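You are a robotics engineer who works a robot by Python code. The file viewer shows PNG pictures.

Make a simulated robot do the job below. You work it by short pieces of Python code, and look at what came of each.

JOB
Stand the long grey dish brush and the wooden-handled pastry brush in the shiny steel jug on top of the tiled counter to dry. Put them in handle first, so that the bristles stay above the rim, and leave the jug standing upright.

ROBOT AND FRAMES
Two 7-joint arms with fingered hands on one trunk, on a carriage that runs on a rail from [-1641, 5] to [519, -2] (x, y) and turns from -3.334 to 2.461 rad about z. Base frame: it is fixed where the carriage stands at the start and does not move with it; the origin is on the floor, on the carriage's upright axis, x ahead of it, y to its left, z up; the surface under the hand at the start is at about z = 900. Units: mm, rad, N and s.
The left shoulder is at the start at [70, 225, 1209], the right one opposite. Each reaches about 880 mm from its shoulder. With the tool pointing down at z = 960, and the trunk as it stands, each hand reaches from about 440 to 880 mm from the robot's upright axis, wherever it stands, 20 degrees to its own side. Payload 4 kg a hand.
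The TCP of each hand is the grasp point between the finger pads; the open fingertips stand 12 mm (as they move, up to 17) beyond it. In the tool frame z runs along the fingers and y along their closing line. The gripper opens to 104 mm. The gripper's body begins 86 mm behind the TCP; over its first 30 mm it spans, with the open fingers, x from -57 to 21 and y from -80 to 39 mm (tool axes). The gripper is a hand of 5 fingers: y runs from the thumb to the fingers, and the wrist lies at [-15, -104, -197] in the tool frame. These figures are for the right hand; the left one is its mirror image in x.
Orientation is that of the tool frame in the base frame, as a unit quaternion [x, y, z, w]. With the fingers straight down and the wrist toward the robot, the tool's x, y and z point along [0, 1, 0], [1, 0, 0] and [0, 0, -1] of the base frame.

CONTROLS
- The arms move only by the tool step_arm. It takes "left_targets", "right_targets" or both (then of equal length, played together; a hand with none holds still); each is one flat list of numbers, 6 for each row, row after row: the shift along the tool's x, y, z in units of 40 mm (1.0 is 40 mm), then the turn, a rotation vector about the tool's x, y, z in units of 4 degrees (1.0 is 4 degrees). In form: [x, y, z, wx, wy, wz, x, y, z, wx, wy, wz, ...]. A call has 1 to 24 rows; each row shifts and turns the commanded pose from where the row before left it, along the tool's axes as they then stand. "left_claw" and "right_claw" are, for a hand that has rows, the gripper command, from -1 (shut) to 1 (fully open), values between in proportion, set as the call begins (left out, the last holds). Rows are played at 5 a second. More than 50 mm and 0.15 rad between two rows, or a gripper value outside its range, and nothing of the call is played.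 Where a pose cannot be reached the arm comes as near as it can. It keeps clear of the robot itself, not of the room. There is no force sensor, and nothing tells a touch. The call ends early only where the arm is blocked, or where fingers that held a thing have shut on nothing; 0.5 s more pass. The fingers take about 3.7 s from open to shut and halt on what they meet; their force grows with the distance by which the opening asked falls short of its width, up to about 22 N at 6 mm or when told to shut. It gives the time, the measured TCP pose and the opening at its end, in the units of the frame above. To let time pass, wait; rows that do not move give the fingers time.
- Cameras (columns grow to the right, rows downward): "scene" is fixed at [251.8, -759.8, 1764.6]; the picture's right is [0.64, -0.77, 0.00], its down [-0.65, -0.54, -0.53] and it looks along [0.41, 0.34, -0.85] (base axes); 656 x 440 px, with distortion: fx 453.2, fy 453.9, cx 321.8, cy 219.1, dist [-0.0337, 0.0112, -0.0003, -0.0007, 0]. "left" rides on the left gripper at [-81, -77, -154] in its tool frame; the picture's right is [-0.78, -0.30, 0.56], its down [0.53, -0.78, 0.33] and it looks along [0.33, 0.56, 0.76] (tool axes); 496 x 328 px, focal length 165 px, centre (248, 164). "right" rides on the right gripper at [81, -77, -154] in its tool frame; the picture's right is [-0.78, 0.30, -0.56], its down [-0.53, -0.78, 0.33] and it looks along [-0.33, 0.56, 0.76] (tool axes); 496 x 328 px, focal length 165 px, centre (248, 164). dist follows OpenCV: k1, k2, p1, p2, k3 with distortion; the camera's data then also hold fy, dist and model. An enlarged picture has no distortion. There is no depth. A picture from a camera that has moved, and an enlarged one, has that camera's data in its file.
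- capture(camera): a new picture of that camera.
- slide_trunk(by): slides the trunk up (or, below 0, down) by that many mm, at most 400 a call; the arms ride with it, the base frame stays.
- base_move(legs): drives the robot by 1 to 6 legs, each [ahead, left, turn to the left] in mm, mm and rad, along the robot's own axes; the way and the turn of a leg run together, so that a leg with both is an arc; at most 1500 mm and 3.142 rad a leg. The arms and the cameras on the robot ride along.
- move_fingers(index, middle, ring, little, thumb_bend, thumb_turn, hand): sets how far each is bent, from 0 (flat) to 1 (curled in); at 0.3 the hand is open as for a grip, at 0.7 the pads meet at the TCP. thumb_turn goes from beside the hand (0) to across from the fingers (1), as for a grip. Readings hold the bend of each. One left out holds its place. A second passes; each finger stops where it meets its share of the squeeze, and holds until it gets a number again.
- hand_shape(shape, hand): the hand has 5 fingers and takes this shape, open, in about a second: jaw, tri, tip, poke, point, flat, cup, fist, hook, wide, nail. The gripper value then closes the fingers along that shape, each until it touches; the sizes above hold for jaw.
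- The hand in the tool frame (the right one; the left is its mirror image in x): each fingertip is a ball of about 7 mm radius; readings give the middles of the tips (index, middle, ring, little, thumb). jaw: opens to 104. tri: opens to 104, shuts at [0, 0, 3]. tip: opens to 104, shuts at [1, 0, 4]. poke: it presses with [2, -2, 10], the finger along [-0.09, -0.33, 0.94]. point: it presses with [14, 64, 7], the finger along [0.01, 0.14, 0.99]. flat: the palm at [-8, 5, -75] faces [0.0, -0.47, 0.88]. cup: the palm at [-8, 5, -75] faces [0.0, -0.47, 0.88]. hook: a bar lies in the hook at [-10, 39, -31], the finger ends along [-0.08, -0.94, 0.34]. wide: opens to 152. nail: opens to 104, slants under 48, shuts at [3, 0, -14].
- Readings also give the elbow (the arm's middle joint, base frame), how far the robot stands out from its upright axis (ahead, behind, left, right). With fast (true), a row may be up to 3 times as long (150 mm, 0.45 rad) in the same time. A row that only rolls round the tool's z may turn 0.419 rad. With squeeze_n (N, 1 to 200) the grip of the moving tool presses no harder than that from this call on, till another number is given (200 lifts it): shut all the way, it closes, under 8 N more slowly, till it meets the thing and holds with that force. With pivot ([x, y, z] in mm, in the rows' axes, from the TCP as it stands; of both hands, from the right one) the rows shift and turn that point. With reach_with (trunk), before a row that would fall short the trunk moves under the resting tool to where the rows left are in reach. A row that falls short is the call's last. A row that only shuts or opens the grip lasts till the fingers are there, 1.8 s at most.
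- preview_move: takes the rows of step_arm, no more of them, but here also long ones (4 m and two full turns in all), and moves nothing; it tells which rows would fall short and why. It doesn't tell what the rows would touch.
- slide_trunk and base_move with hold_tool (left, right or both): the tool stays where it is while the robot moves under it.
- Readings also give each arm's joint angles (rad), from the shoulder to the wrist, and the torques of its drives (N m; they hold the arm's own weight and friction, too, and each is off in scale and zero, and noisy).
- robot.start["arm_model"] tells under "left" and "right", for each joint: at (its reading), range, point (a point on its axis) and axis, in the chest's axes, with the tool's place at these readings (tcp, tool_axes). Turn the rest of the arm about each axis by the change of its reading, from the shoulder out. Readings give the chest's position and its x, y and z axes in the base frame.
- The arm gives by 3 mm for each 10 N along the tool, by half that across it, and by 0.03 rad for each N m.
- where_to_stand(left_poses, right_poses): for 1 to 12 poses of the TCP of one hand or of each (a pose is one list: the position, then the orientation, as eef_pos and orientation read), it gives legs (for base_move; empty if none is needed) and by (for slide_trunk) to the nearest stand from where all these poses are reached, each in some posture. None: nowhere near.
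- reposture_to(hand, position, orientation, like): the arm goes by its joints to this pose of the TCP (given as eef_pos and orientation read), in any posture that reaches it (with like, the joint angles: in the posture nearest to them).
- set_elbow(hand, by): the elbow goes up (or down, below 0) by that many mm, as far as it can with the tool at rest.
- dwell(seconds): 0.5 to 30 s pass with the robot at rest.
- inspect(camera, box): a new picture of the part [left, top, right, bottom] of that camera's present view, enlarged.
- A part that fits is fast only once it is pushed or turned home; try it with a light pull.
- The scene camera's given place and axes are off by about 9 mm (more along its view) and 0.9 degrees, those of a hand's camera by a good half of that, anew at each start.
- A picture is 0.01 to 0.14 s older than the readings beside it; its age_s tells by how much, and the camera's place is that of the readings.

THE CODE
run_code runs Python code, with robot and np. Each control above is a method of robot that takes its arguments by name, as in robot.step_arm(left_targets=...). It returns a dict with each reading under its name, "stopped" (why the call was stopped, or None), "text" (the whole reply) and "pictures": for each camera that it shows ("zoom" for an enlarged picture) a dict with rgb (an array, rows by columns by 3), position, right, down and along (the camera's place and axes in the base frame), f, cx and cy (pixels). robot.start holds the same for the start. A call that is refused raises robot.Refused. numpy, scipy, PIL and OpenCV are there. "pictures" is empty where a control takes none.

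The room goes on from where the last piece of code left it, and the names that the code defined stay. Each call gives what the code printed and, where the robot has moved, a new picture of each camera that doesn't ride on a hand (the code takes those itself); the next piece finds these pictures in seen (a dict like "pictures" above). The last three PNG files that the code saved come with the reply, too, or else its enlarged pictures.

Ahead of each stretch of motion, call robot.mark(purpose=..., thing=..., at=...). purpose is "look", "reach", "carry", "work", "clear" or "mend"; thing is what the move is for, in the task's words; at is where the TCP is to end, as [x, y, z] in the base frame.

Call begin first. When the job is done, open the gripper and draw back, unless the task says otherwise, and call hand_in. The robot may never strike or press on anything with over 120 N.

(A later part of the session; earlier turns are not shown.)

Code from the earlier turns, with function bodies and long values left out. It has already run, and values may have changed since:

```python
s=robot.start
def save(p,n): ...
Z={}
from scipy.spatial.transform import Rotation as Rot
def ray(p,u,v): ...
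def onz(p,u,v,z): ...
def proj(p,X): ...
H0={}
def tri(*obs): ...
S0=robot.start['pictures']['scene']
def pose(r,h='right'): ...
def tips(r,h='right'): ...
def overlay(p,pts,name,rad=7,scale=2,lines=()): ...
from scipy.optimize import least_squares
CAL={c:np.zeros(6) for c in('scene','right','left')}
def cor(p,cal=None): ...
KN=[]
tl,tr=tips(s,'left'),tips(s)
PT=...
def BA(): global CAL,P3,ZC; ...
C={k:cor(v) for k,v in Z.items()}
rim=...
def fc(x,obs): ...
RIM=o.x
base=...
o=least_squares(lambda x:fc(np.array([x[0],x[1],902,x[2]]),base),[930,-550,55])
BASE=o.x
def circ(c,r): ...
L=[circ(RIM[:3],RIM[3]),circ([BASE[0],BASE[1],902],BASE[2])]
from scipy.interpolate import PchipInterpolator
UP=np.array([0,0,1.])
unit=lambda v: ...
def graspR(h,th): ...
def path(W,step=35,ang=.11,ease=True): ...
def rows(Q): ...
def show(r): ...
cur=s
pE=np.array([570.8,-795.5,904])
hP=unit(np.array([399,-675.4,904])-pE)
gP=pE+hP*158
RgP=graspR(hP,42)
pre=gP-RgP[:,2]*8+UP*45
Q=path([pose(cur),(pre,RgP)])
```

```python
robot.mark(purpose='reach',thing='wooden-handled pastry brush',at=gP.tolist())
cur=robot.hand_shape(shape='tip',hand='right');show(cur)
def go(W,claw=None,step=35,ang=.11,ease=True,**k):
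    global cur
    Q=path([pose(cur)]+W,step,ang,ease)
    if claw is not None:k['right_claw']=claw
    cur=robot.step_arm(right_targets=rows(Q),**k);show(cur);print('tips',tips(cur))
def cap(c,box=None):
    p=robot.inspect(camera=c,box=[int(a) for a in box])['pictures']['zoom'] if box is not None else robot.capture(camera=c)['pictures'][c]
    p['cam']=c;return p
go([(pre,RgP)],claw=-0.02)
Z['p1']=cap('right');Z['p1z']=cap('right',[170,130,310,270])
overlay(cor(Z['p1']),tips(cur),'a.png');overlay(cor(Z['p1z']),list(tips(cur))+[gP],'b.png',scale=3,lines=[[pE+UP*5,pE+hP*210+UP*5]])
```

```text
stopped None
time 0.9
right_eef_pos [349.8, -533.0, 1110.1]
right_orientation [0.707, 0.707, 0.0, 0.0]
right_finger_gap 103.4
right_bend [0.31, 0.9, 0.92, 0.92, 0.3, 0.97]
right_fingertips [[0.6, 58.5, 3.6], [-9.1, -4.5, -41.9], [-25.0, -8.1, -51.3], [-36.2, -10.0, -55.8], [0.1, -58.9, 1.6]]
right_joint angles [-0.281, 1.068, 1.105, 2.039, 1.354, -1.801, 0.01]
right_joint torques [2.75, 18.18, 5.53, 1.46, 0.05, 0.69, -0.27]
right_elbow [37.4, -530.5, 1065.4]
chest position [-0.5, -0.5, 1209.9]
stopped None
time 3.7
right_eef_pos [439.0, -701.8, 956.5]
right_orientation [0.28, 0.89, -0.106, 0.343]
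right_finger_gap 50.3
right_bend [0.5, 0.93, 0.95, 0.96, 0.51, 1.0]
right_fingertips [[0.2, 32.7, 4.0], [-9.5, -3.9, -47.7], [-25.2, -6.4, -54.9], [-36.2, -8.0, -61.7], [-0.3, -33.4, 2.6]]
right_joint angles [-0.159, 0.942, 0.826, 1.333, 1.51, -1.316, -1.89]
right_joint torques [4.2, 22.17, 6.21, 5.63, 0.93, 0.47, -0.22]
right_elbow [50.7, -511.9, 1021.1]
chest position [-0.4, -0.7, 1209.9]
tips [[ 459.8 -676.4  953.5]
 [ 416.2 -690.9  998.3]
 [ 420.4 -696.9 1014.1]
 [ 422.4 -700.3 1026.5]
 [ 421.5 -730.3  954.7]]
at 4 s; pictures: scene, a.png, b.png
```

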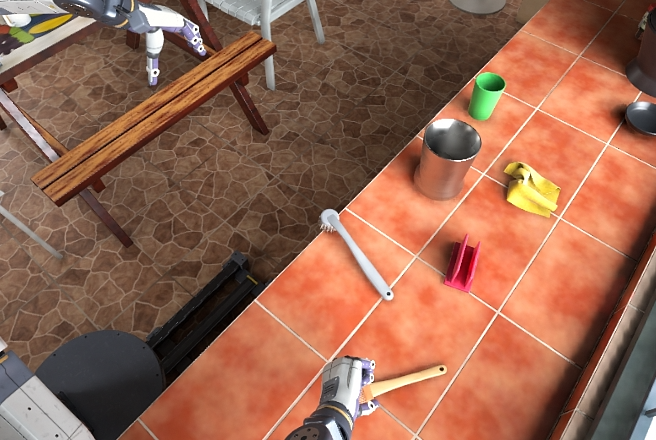

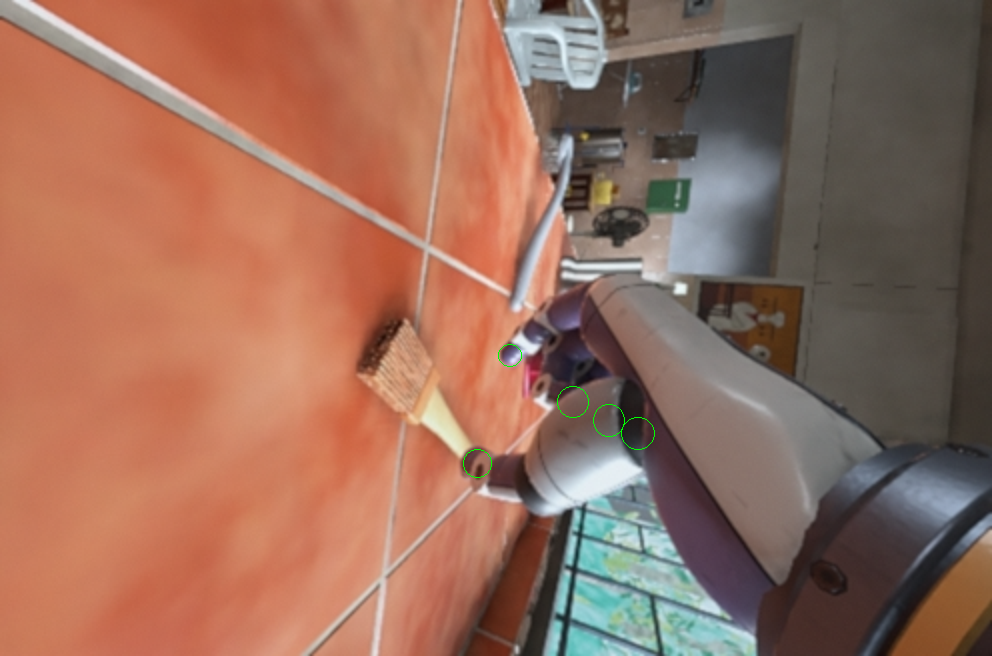

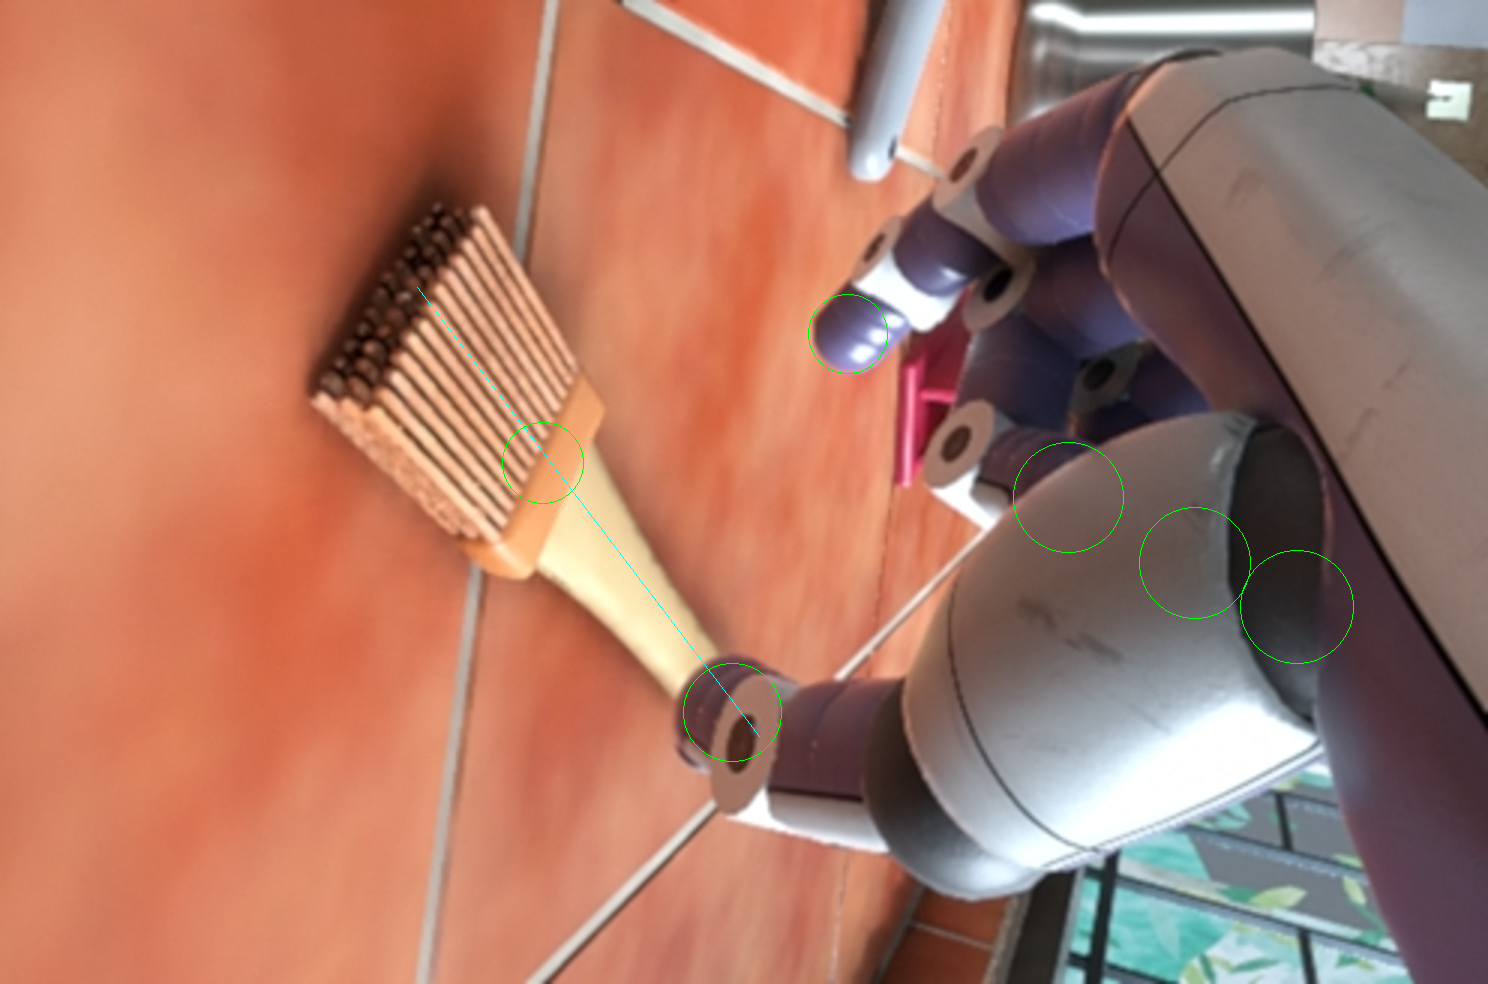

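```python
r1=cur
Z['p1a']=cap('right',[195,55,315,165]);Z['p1b']=cap('right',[160,255,240,320]);Z['s1']=cap('scene',[300,335,460,440])
overlay(cor(Z['p1a']),[P3[k] for k in('c0','dh','dt')],'a.png',rad=2,scale=3)
overlay(cor(Z['p1b']),[],'b.png');overlay(cor(Z['s1']),tips(cur)[[0,4]],'c.png')
h=cor(H0['right']);print([onz(h,u,327,900) for u in(40,100,180,260,320)])
```

```text
[array([ 163.3, -427.8,  900. ]), array([ 172.4, -488.8,  900. ]), array([ 188.9, -599.7,  900. ]), array([ 214.1, -768.5,  900. ]), array([ 243.8, -967.3,  900. ])]
at 4 s; pictures: a.png, b.png, c.png
```

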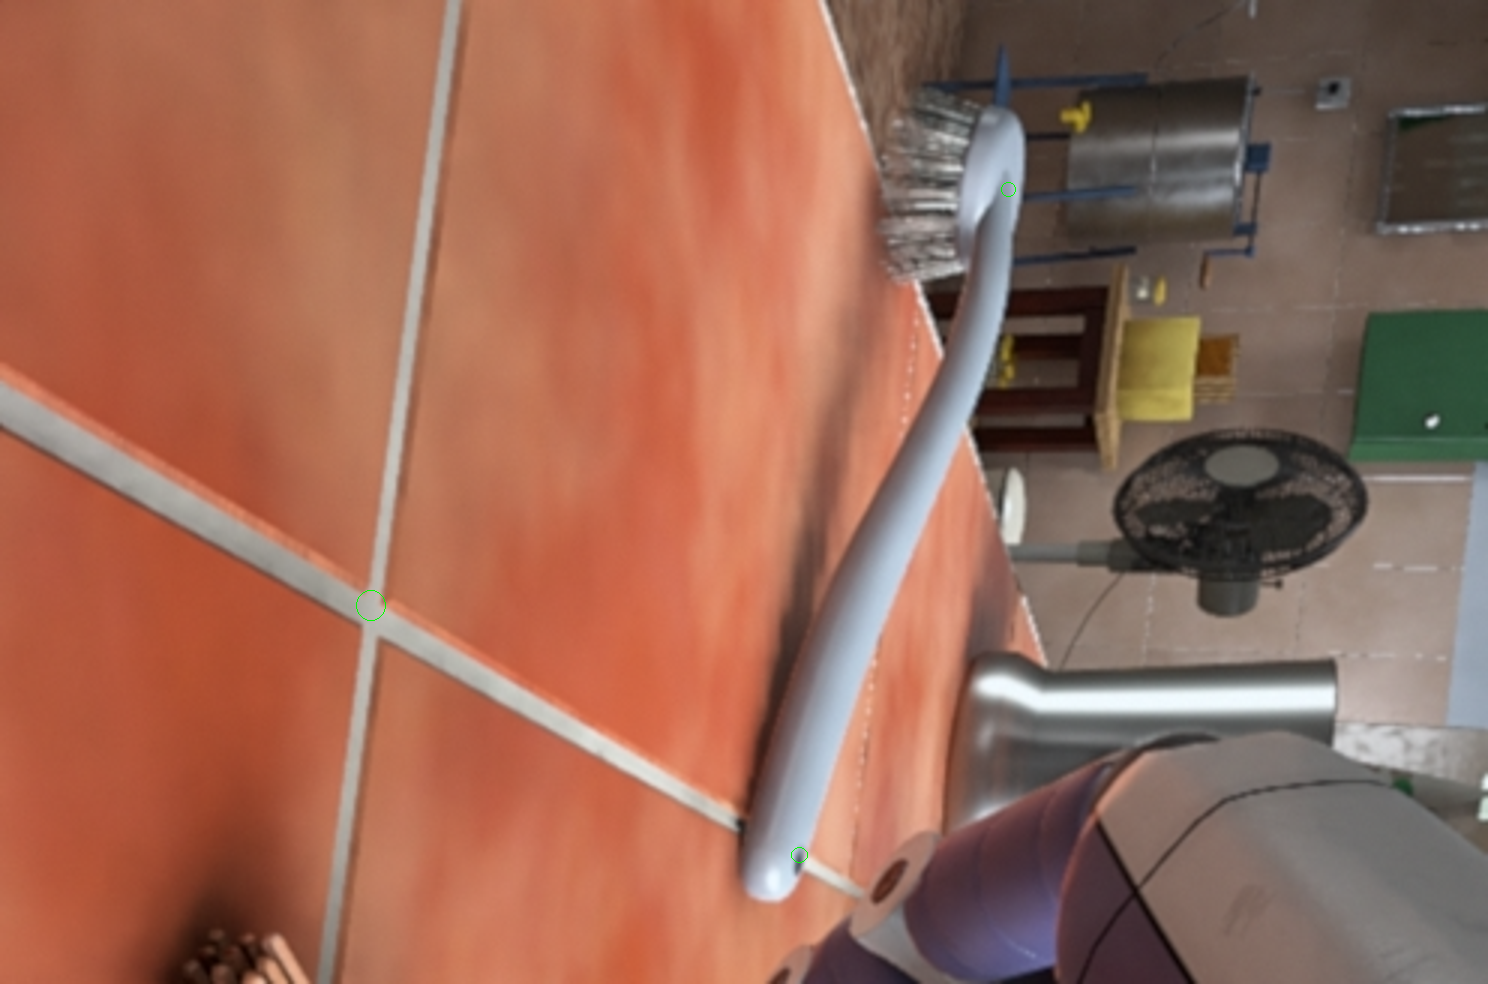

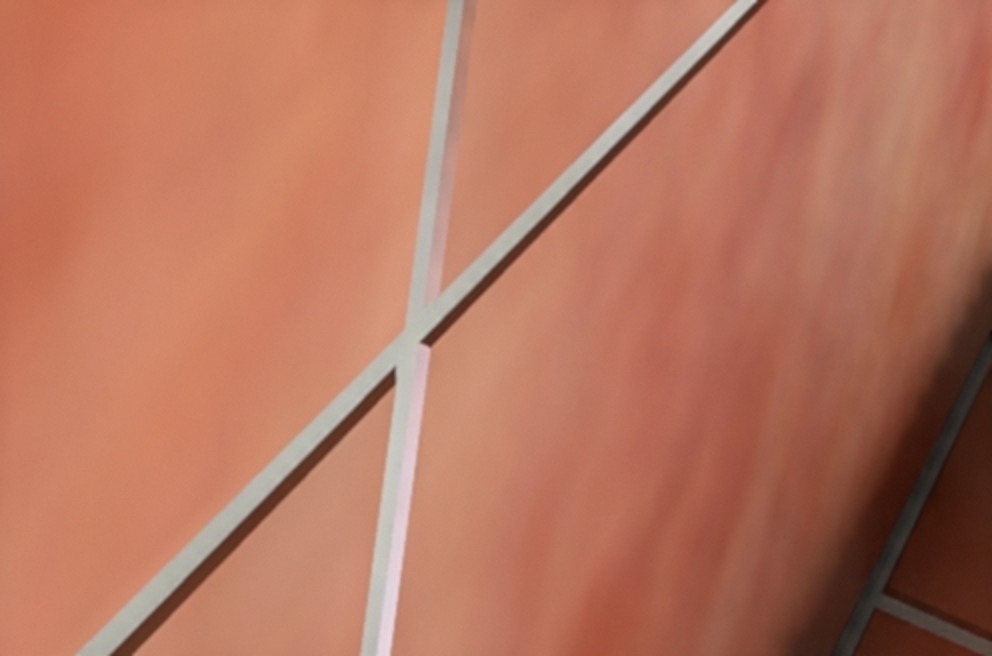

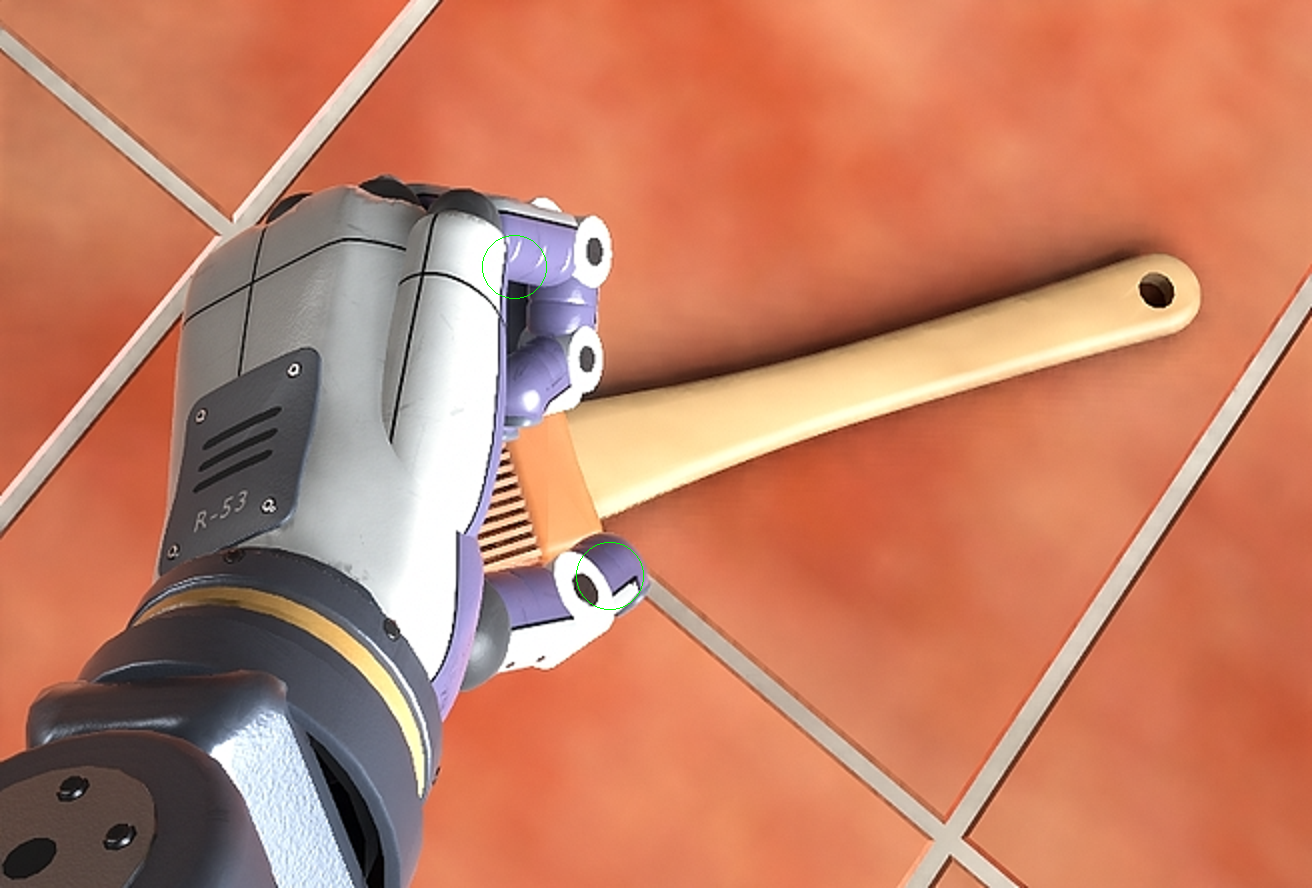

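```python
def ob(n,u,v,sc):return (Z[n],u/sc-.5,v/sc-.5)
PT['c0'][1].extend([ob('p1a',373,616,3),ob('s1',228,231,2)])
PT['c3']=(1,[ob('p1b',412,340,2),ob('s1',950,833,2)])
PT['c4']=(1,[ob('p1b',874,598,2),(S0,499,312.5)])
PT['dh'][1].append(ob('p1a',799,860,3))
PT['ph'][1].append(ob('s1',1157,290,2))
PT['tA']=(0,[(Z['pastry'],61,239),ob('p1z',478,210,3),ob('rt',710,553,3)])
PT['tB']=(0,[(Z['pastry'],86,327),ob('p1z',372,412,3)])
PT['fB']=(0,[(Z['pastry'],192,297),ob('p1z',500,548,3)])
PT['fA']=(0,[(Z['pastry'],166,210),ob('p1z',580,372,3),ob('rt',785,494,3)])
t1=tips(r1)
KN+=[ob('p1z',848,337,3)+(t1[0],1.),ob('s1',611,574,2)+(t1[4],1.)]
BA()
C={k:cor(v) for k,v in Z.items()}
print('end',onz(C['pastry'],569,142,904),'ferrule mid',onz(C['pastry'],198,251,911))
print('rim z',tri((C['p1a'],1336/3,680/3),(C['jug'],240,103)))
```

```text
{'scene': array([-10. ,  -2.5, -11.7,   0.8,   0.3,  -0.2]), 'right': array([-1.5, -5.1,  7.5,  0.1,  0.5,  0.4]), 'left': array([ 1.7, -0.3,  2.1, -0.1,  0.2,  0. ])} zc 901.128944791421 1.1006717880470656 cost 298.0101974479271 136 106.36850208391905
e1 [ 738.8 -420.5  901.1] [1.8 1.  1.2]
c1 [ 738.3 -618.2  901. ] [1.8 1.  1.2]
e2 [1039.4 -421.8  901.3] [3.2 1.3 1.2]
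c2 [1039.  -620.8  901. ] [3.3 1.5 1.2]
c0 [ 437.5 -616.   900.9] [1.  0.7 1.1]
dh [ 621.6 -623.8  913.4] [1.4 0.7 1.3]
ph [ 564.2 -789.8  905.8] [1.5 0.9 2.1]
pf [ 456.3 -695.8  908.3] [1.2 0.8 2.1]
dt [ 681.  -420.5  936.2] [1.6 0.9 1.6]
c3 [ 437.9 -815.8  900.4] [1.3 1.  1.2]
c4 [ 557.  -935.7  902.5] [14.9 11.6  1.5]
tA [ 409.4 -662.3  910.3] [1.1 0.7 1.3]
tB [ 389.5 -690.3  912.5] [1.2 0.7 1.5]
fB [ 424.8 -714.9  911.6] [1.2 0.7 1.4]
fA [ 444.7 -687.5  910.4] [1.2 0.7 1.3]
end [ 572.9 -797.1  904. ] ferrule mid [ 440.1 -706.6  911. ]
rim z (array([ 940.8, -487. , 1052.9]), array([4.1, 4.1]))
at 4 s; pictures: none, as the robot has not moved
```

```python
del PT['c4'];BA();C={k:cor(v) for k,v in Z.items()}
pE=onz(C['pastry'],569,142,904);fm=onz(C['pastry'],198,252,911);hP=unit(((P3['tA']+P3['tB'])/2-pE)*[1,1,0]);print(pE,fm,hP*100)
RgP=graspR(hP,42);gP=np.array([fm[0],fm[1],908.6])-RgP@[0,-.3,3.3];print(gP)
robot.mark(purpose='reach',thing='wooden-handled pastry brush',at=gP.tolist())
go([(gP,RgP)],step=14)
Z['p2z']=cap('right',[195,140,305,250]);Z['s2']=cap('scene',[300,335,460,440])
overlay(cor(Z['p2z']),list(tips(cur)[[0,4]]),'a.png',scale=3,lines=[tips(cur)[[0,4]]]);overlay(cor(Z['s2']),tips(cur)[[0,4]],'b.png',lines=[tips(cur)[[0,4]]])
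```

```text
{'scene': array([ -4.1,  -2.4, -11.6,   0.7,  -0. ,  -0.1]), 'right': array([-2.1, -5.8,  5.9, -0.1,  0.5, -0. ]), 'left': array([ 1.7, -0.7,  2.8, -0.2,  0.2,  0.2])} zc 899.3152976683591 1.0065065729001497 cost 13.708349635851551 131 1.9363891819316021
e1 [ 738.  -419.6  899.3] [1.7 0.9 1.1]
c1 [ 738.  -617.8  899.3] [1.7 1.  1.1]
e2 [1037.7 -420.5  899.5] [3.  1.3 1.1]
c2 [1037.5 -619.5  899.2] [3.1 1.4 1.1]
c0 [ 437.2 -616.5  899.5] [1.  0.6 1. ]
dh [ 620.7 -623.9  913.2] [1.4 0.7 1.3]
ph [ 563.1 -789.8  907.3] [1.5 0.9 2.1]
pf [ 455.6 -696.4  909.2] [1.2 0.8 2.1]
dt [ 680.5 -419.8  934.2] [1.6 0.9 1.6]
c3 [ 437.9 -817.2  899.2] [1.3 1.  1. ]
tA [ 408.9 -662.8  909.8] [1.1 0.7 1.3]
tB [ 389.4 -690.9  911.6] [1.2 0.7 1.5]
fB [ 424.5 -715.5  911.2] [1.2 0.7 1.3]
fA [ 444.2 -688.   910.2] [1.2 0.7 1.3]
[ 572.3 -797.1  904. ] [ 439.4 -707.4  911. ] [-82.1  57.    0. ]
[ 437.8 -705.8  911.1]
stopped None
time 5.1
right_eef_pos [435.5, -706.9, 911.0]
right_orientation [0.279, 0.891, -0.11, 0.341]
right_finger_gap 50.3
right_bend [0.5, 0.93, 0.95, 0.96, 0.51, 1.0]
right_fingertips [[0.2, 32.7, 4.0], [-9.5, -3.9, -47.7], [-25.2, -6.4, -54.9], [-36.2, -8.0, -61.7], [-0.3, -33.4, 2.6]]
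right_joint angles [-0.141, 0.895, 0.785, 1.262, 1.497, -1.272, -1.988]
right_joint torques [3.69, 21.14, 6.34, 5.88, 0.83, 0.51, -0.22]
right_elbow [57.1, -499.6, 1007.3]
chest position [-0.5, -0.5, 1210.0]
tips [[ 456.3 -681.5  907.7]
 [ 413.  -695.7  952.8]
 [ 417.3 -701.6  968.7]
 [ 419.4 -704.9  981.1]
 [ 418.  -735.4  909.5]]
at 5 s; pictures: scene, a.png, b.png
```

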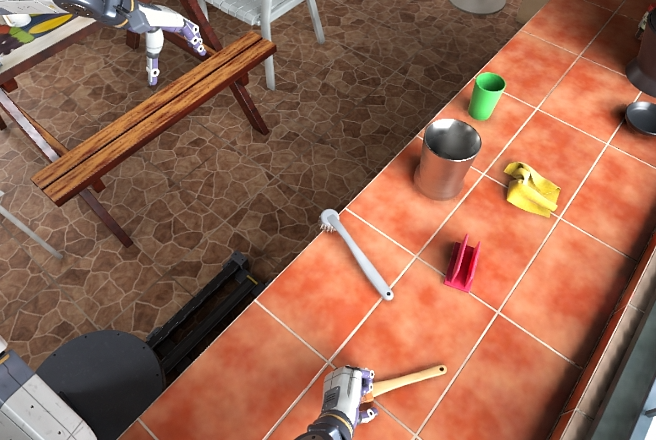

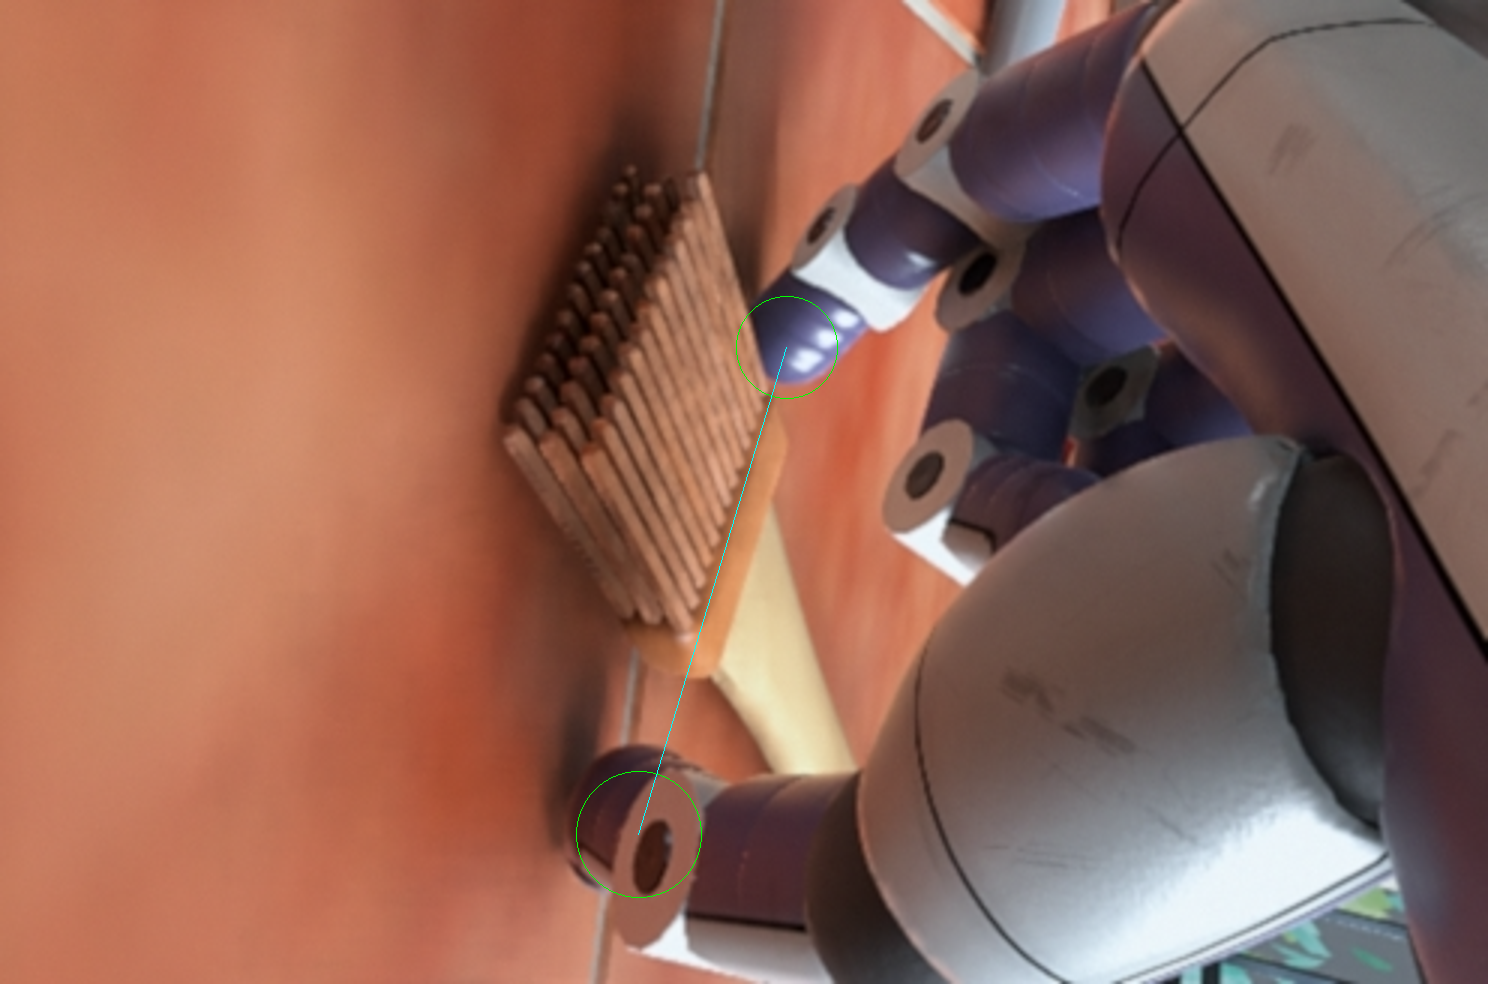

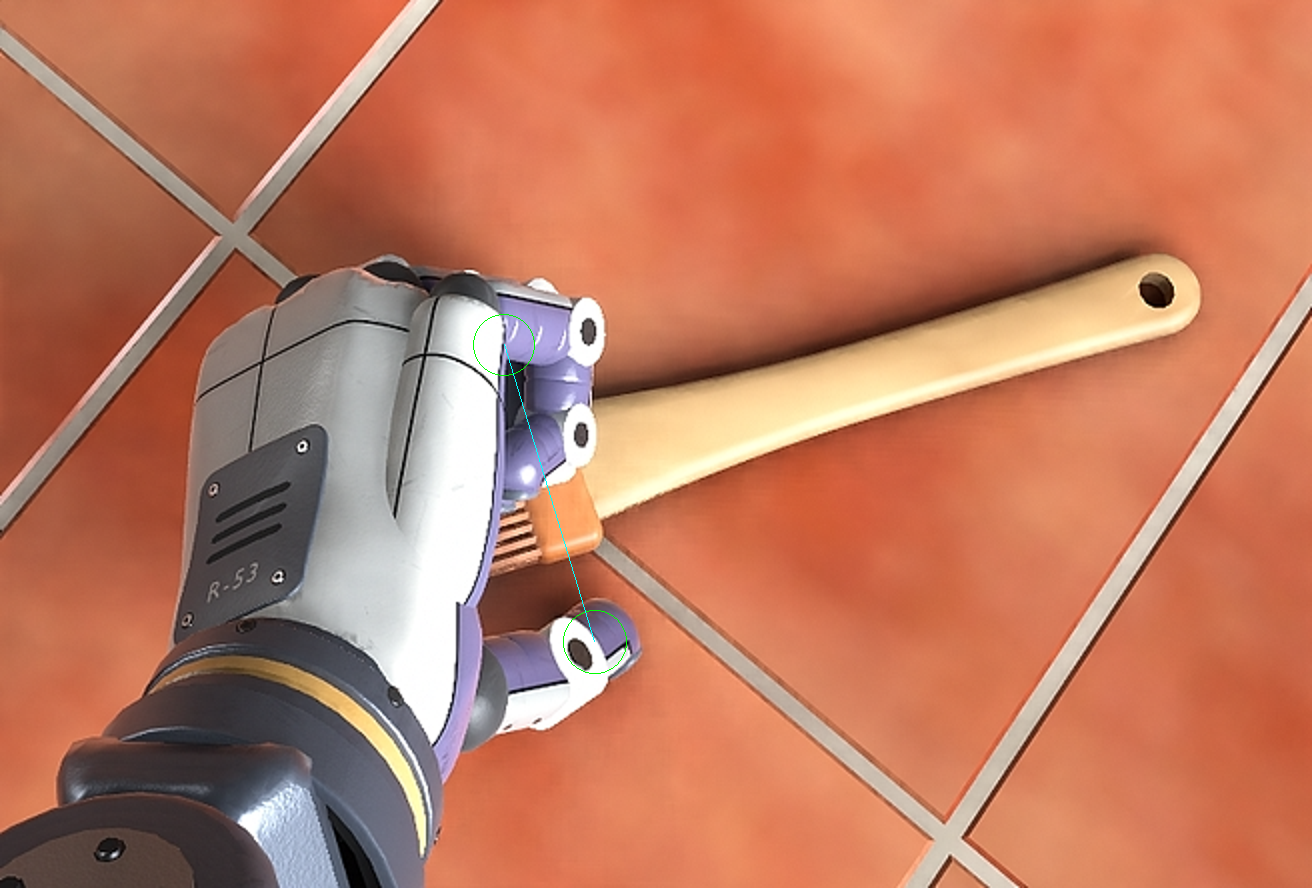

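```python
r2=cur;p,R=pose(cur)
cur=robot.step_arm(right_targets=rows([(p,R),(p+R[:,1]*1.5-UP*.8,R)])+[0.]*6*5,right_claw=-1,squeeze_n=9);show(cur);print(tips(cur))
Z['p3z']=cap('right',[195,140,305,250]);Z['s3']=cap('scene',[300,335,460,440])
overlay(cor(Z['p3z']),list(tips(cur)[[0,4]]),'a.png',scale=2);overlay(cor(Z['s3']),tips(cur)[[0,4]],'b.png',scale=1)
```

```text
stopped None
time 6.7
right_eef_pos [436.7, -704.1, 911.3]
right_orientation [0.279, 0.891, -0.11, 0.341]
right_finger_gap 32.0
right_bend [0.58, 0.96, 0.98, 0.99, 0.57, 1.0]
right_fingertips [[-0.5, 22.2, 3.7], [-8.1, -3.7, -51.8], [-24.6, -6.9, -60.3], [-36.3, -6.8, -65.6], [-0.1, -23.6, 3.2]]
right_joint angles [-0.141, 0.894, 0.782, 1.265, 1.496, -1.271, -1.984]
right_joint torques [3.71, 21.29, 5.92, 5.61, 0.8, 0.44, -0.22]
right_elbow [57.1, -499.6, 1007.3]
chest position [-0.5, -0.5, 1209.9]
[[ 451.7 -687.5  908.8]
 [ 411.2 -690.5  955.2]
 [ 414.9 -696.9  972.6]
 [ 419.2 -699.7  984.4]
 [ 425.  -724.7  909.1]]
at 7 s; pictures: scene, a.png, b.png
```

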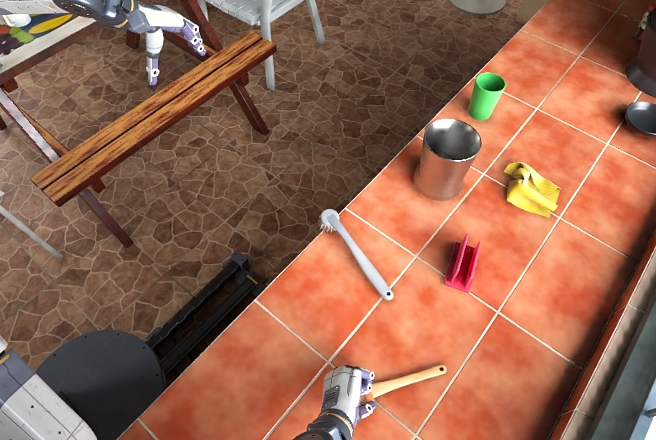

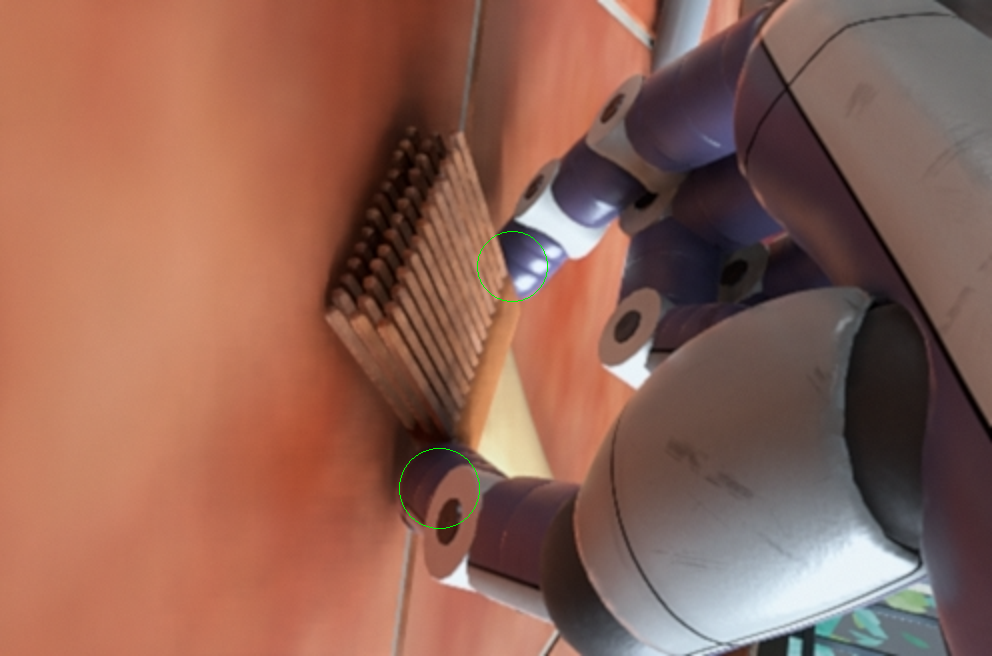

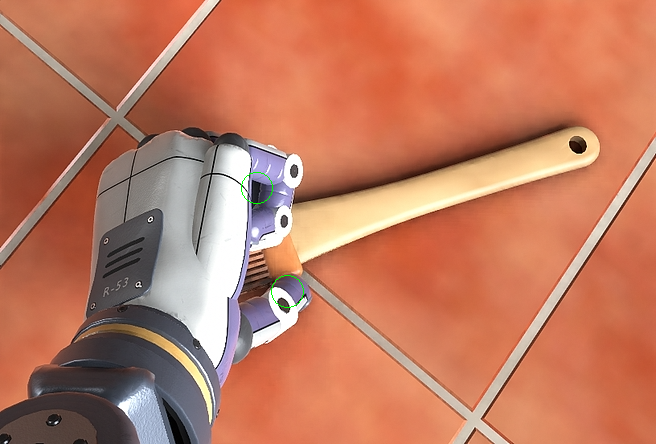

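```python
r3=cur
AM=s['arm_model']['right'];rng=np.array(AM['range'])
def fk(q):
    R=np.eye(3);t=np.zeros(3);pts=[]
    for i in range(7):
        P=np.array(AM['point'][i]);pts.append(R@P+t)
        Ri=Rot.from_rotvec(unit(AM['axis'][i])*(q[i]-AM['at'][i])).as_matrix()
        t=R@(P-Ri@P)+t;R=R@Ri
    return R@AM['tcp']+t,R@np.array(AM['tool_axes']).T,pts
def ik(p,R,q0,ch):
    def f(q):
        a,B,_=fk(q);return np.r_[a+ch-p,200*Rot.from_matrix(B.T@R).as_rotvec(),1.0*(q-q0)]
    o=least_squares(f,np.clip(q0,rng[:,0]+.051,rng[:,1]-.051),bounds=(rng[:,0]+.05,rng[:,1]-.05));return o.x,np.linalg.norm(o.fun[:6]),fk(o.x)[2][3]+ch
def placeR(A,dip):
    u=np.array([np.cos(np.radians(A)),np.sin(np.radians(A)),0]);t=np.radians(dip)
    z=u*np.cos(t)-UP*np.sin(t);x=u*np.sin(t)+UP*np.cos(t);return np.column_stack([x,np.cross(z,x),z])
def uv(A):return np.array([np.cos(np.radians(A)),np.sin(np.radians(A)),0])
rim=[(cor(Z['jug']) if p['f']>1000 else cor(Z['rjug']),u,v) for p,u,v in rim]
RIM=least_squares(fc,[930,-550,1050,55],args=(rim,)).x;print(RIM);J=np.array([RIM[0],RIM[1],0])
hD=unit((P3['dt']-P3['dh'])*[1,1,0])
np.set_printoptions(precision=2)
for dx in(220,270,320):
  for A1,A2 in[(65,5)]:
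    ch=np.array([dx,0,1210.]);q=np.array(cur['right_joint angles']);print(dx)
    W=[(np.array([520+dx,-640,1130]),placeR(110,70)),(J+UP*1235,placeR(A1,42)),(J+uv(A1)*42+UP*1058,placeR(A1,54)),(J-uv(A1)*60+UP*1150,placeR(A1,70)),(np.array([668,-463,930]),graspR(hD,30)),(np.array([730,-480,1150]),placeR(50,70)),(J+UP*1265,placeR(A2,36)),(J+uv(A2)*55+UP*1075,placeR(A2,52))]
    for i,(p,R) in enumerate(W):
        for pp,RR in (path([W[i-1],W[i]],80,.3,False)[1:] if i else [(p,R)]):q,e,el=ik(pp,RR,q,ch)
        print(q,round(e,1),el.round())
```

```text
[ 943.6 -544.1 1050.3   61.4]
220
[ 1.55  0.94  0.04  0.34  0.74 -1.92 -0.92] 0.1 [ 490. -500. 1226.]
[ 1.78  0.68  0.04  0.12  0.68 -1.32  0.03] 0.3 [ 544. -440. 1285.]
[ 1.53  0.6   0.04  0.08  0.69 -1.14 -0.12] 21.0 [ 571. -417. 1218.]
[ 1.53  0.7  -0.09  0.44  0.53 -1.38 -0.05] 0.0 [ 551. -443. 1220.]
[ 0.06  0.84 -0.02  2.17  0.16 -1.73  0.36] 0.0 [ 324. -478.  985.]
[ 0.66  0.88  0.27  1.91  0.75 -1.96  0.78] 0.0 [ 436. -490. 1054.]
[ 1.2   0.59 -0.07  1.29  0.01 -1.47  1.46] 0.0 [ 562. -412. 1126.]
[ 1.11  0.5  -0.18  0.93 -0.07 -1.28  1.48] 0.0 [ 568. -385. 1095.]
270
[ 1.55  0.94  0.04  0.34  0.74 -1.92 -0.92] 0.1 [ 540. -500. 1226.]
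[ 1.39  0.68  0.28  0.78  0.69 -1.63  0.23] 0.0 [ 600. -444. 1182.]
[ 0.95  0.57  0.32  1.06  0.66 -1.47  0.18] 0.0 [ 581. -413. 1060.]
[ 1.27  0.74  0.13  0.87  0.53 -1.61  0.02] 0.0 [ 583. -457. 1154.]
[-0.11  0.67  0.2   2.32  0.07 -1.76  0.18] 0.0 [ 330. -439.  945.]
[ 0.46  0.99  0.44  2.04  0.92 -1.96  0.87] 0.0 [ 436. -513. 1056.]
[ 1.09  0.71 -0.08  1.5   0.14 -1.59  1.51] 0.0 [ 579. -446. 1109.]
[ 0.95  0.62 -0.2   1.23  0.06 -1.42  1.53] 0.0 [ 578. -420. 1064.]
320
[ 1.55  0.94  0.04  0.34  0.74 -1.92 -0.92] 0.1 [ 590. -500. 1226.]
[ 1.25  0.68  0.42  1.05  0.7  -1.79  0.29] 0.0 [ 641. -446. 1145.]
[ 0.82  0.54  0.47  1.3   0.64 -1.61  0.2 ] 0.0 [ 612. -407. 1026.]
[ 1.1   0.77  0.27  1.12  0.56 -1.75  0.05] 0.0 [ 613. -466. 1117.]
[-0.26  0.53  0.37  2.46  0.04 -1.74  0.05] 0.0 [ 333. -404.  926.]
[ 0.2   1.05  0.7   2.16  1.06 -1.96  0.91] 0.0 [ 437. -526. 1057.]
[ 0.99  0.88 -0.09  1.69  0.31 -1.67  1.62] 0.0 [ 583. -487. 1108.]
[ 0.82  0.79 -0.24  1.47  0.21 -1.51  1.64] 0.0 [ 581. -462. 1058.]
at 7 s; pictures: none, as the robot has not moved
```

```python
np.set_printoptions(precision=1)
A1=65
robot.mark(purpose='carry',thing='wooden-handled pastry brush',at=(J+uv(A1)*42+UP*1062).tolist())
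p,R=pose(cur)
cur=robot.step_arm(right_targets=rows([(p+UP*a,R) for a in(0,6,14,26,44,64,78)]));show(cur)
Z['p4z']=cap('right',[195,140,305,250]);Z['s4']=cap('scene',[300,335,480,440])
overlay(cor(Z['p4z']),list(tips(cur)[[0,4]]),'a.png',scale=2);overlay(cor(Z['s4']),[P3['ph']+pose(cur)[0]-p],'b.png',scale=1,rad=3)
```

```text
stopped stopped in row 6 (right hand): the held thing left the tool; the commanded pose is now the measured one
time 8.4
right_eef_pos [436.7, -705.9, 989.7]
right_orientation [0.279, 0.891, -0.11, 0.341]
right_finger_gap 19.7
right_bend [0.65, 0.97, 0.98, 0.99, 0.63, 1.0]
right_fingertips [[0.8, 13.8, 3.3], [-8.2, -4.2, -53.6], [-24.6, -6.9, -60.3], [-36.7, -8.6, -65.6], [-0.1, -15.5, 1.0]]
right_joint angles [-0.166, 1.002, 0.852, 1.34, 1.527, -1.349, -1.84]
right_joint torques [4.46, 22.04, 5.97, 5.39, 0.86, 0.51, -0.25]
right_elbow [56.7, -519.1, 1034.7]
chest position [-0.5, -0.4, 1209.6]
at 8 s; pictures: scene, a.png, b.png
```

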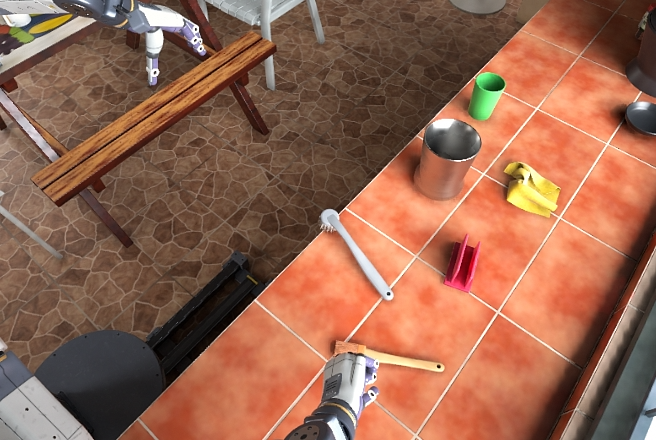

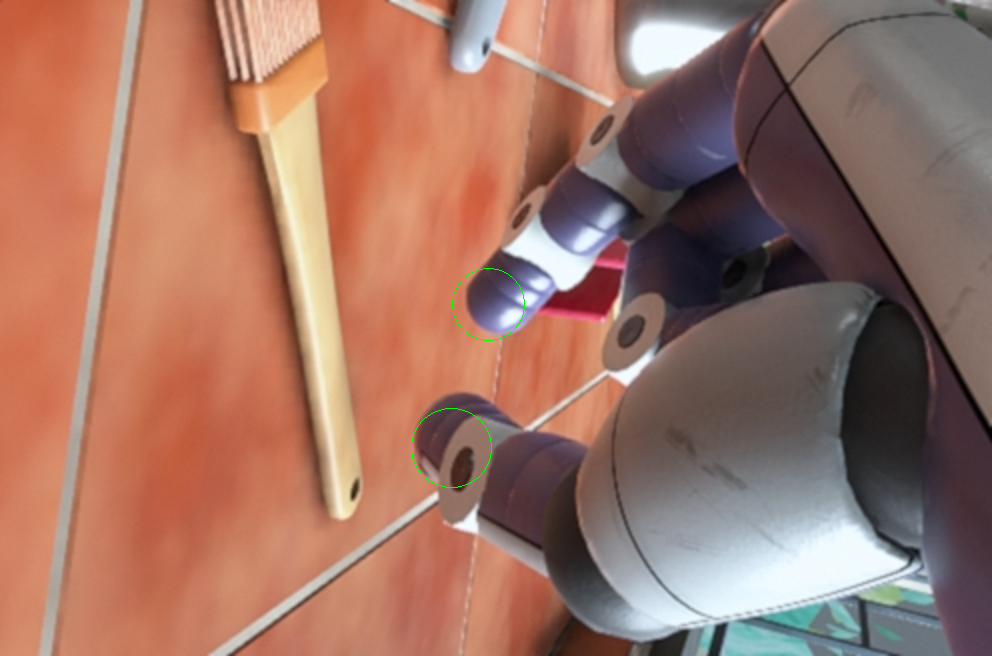

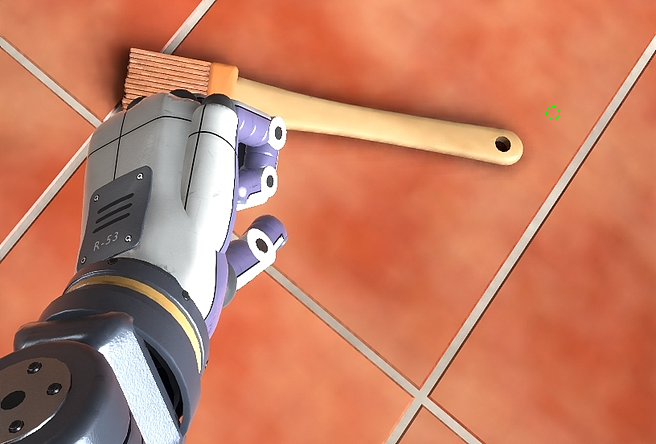

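```python
c=cor(Z['s4']);pE=onz(c,522,149,904);a=onz(c,130,48,910);b=onz(c,211,63,910);ph=onz(c,503,145,907)
n=unit(np.cross(unit(a-b),UP));tipm=a-n*17;hP=unit((tipm-pE)*[1,1,0]);print(pE,a,b,tipm,hP*100,unit(a-b)*100,np.linalg.norm(tipm-pE))
gP=pE+hP*163;gP[2]=910;RgP=graspR(hP,0)
robot.mark(purpose='mend',thing='wooden-handled pastry brush',at=gP.tolist())
CMD=pose(cur)
def go(W,claw=None,step=35,ang=.11,ease=True,wait=0,**k):
    global cur,CMD
    Q=path([CMD]+W,step,ang,ease)
    if claw is not None:k['right_claw']=claw
    rw=rows(Q)+[0.]*6*wait
    t=robot.preview_move(right_targets=rw)['text']
    if not t.startswith('every row'):print('NOT MOVED',t);return False
    cur=robot.step_arm(right_targets=rw,**k);show(cur);print('tips',tips(cur))
    CMD=pose(cur) if cur['stopped'] else W[-1]
    print('err',pose(cur)[0]-W[-1][0],np.degrees(Rot.from_matrix(pose(cur)[1]@W[-1][1].T).as_rotvec()))
    return not cur['stopped']
cur=robot.hand_shape(shape='tri',hand='right')
go([(gP+UP*32,RgP)],claw=0.0)
Z['p5z']=cap('right',[175,135,305,265]);Z['s5']=cap('scene',[300,300,460,410])
Lb=[[pE+UP*4,pE+hP*210+UP*7]]
overlay(cor(Z['p5z']),list(tips(cur)[[0,1,4]]),'a.png',scale=3,lines=Lb+[[gP-RgP[:,1]*25,gP+RgP[:,1]*25]]);overlay(cor(Z['s5']),tips(cur)[[0,1,4]],'b.png',lines=Lb)
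```

```text
[ 569.1 -792.5  904. ] [ 477.3 -602.4  910. ] [ 498.8 -640.7  910. ] [ 462.5 -610.7  910. ] [-50.6  86.3   0. ] [-48.9  87.2   0. ] 210.84499530930373
stopped None
time 11.6
right_eef_pos [485.7, -651.2, 942.6]
right_orientation [0.497, 0.867, 0.002, -0.001]
right_finger_gap 51.2
right_bend [0.5, 0.5, 0.95, 0.96, 0.5, 1.0]
right_fingertips [[8.9, 33.3, 4.2], [-8.7, 32.9, 4.5], [-25.5, -6.9, -54.6], [-35.4, -8.2, -60.7], [0.0, -33.7, 3.4]]
right_joint angles [0.419, 1.145, 0.079, 0.995, 1.522, -1.452, -1.07]
right_joint torques [8.19, 22.09, 6.64, 4.53, 0.72, 0.42, -0.3]
right_elbow [145.5, -535.4, 1090.4]
chest position [-0.5, -0.5, 1209.6]
tips [[ 509.9 -626.7  938.5]
 [ 518.5 -642.1  938.1]
 [ 492.6 -676.9  997.1]
 [ 496.5 -686.2 1003.1]
 [ 456.6 -668.2  939.1]]
err [-0.9  0.7  0.6] [ 0.3 -0.  -0. ]
at 12 s; pictures: scene, a.png, b.png
```

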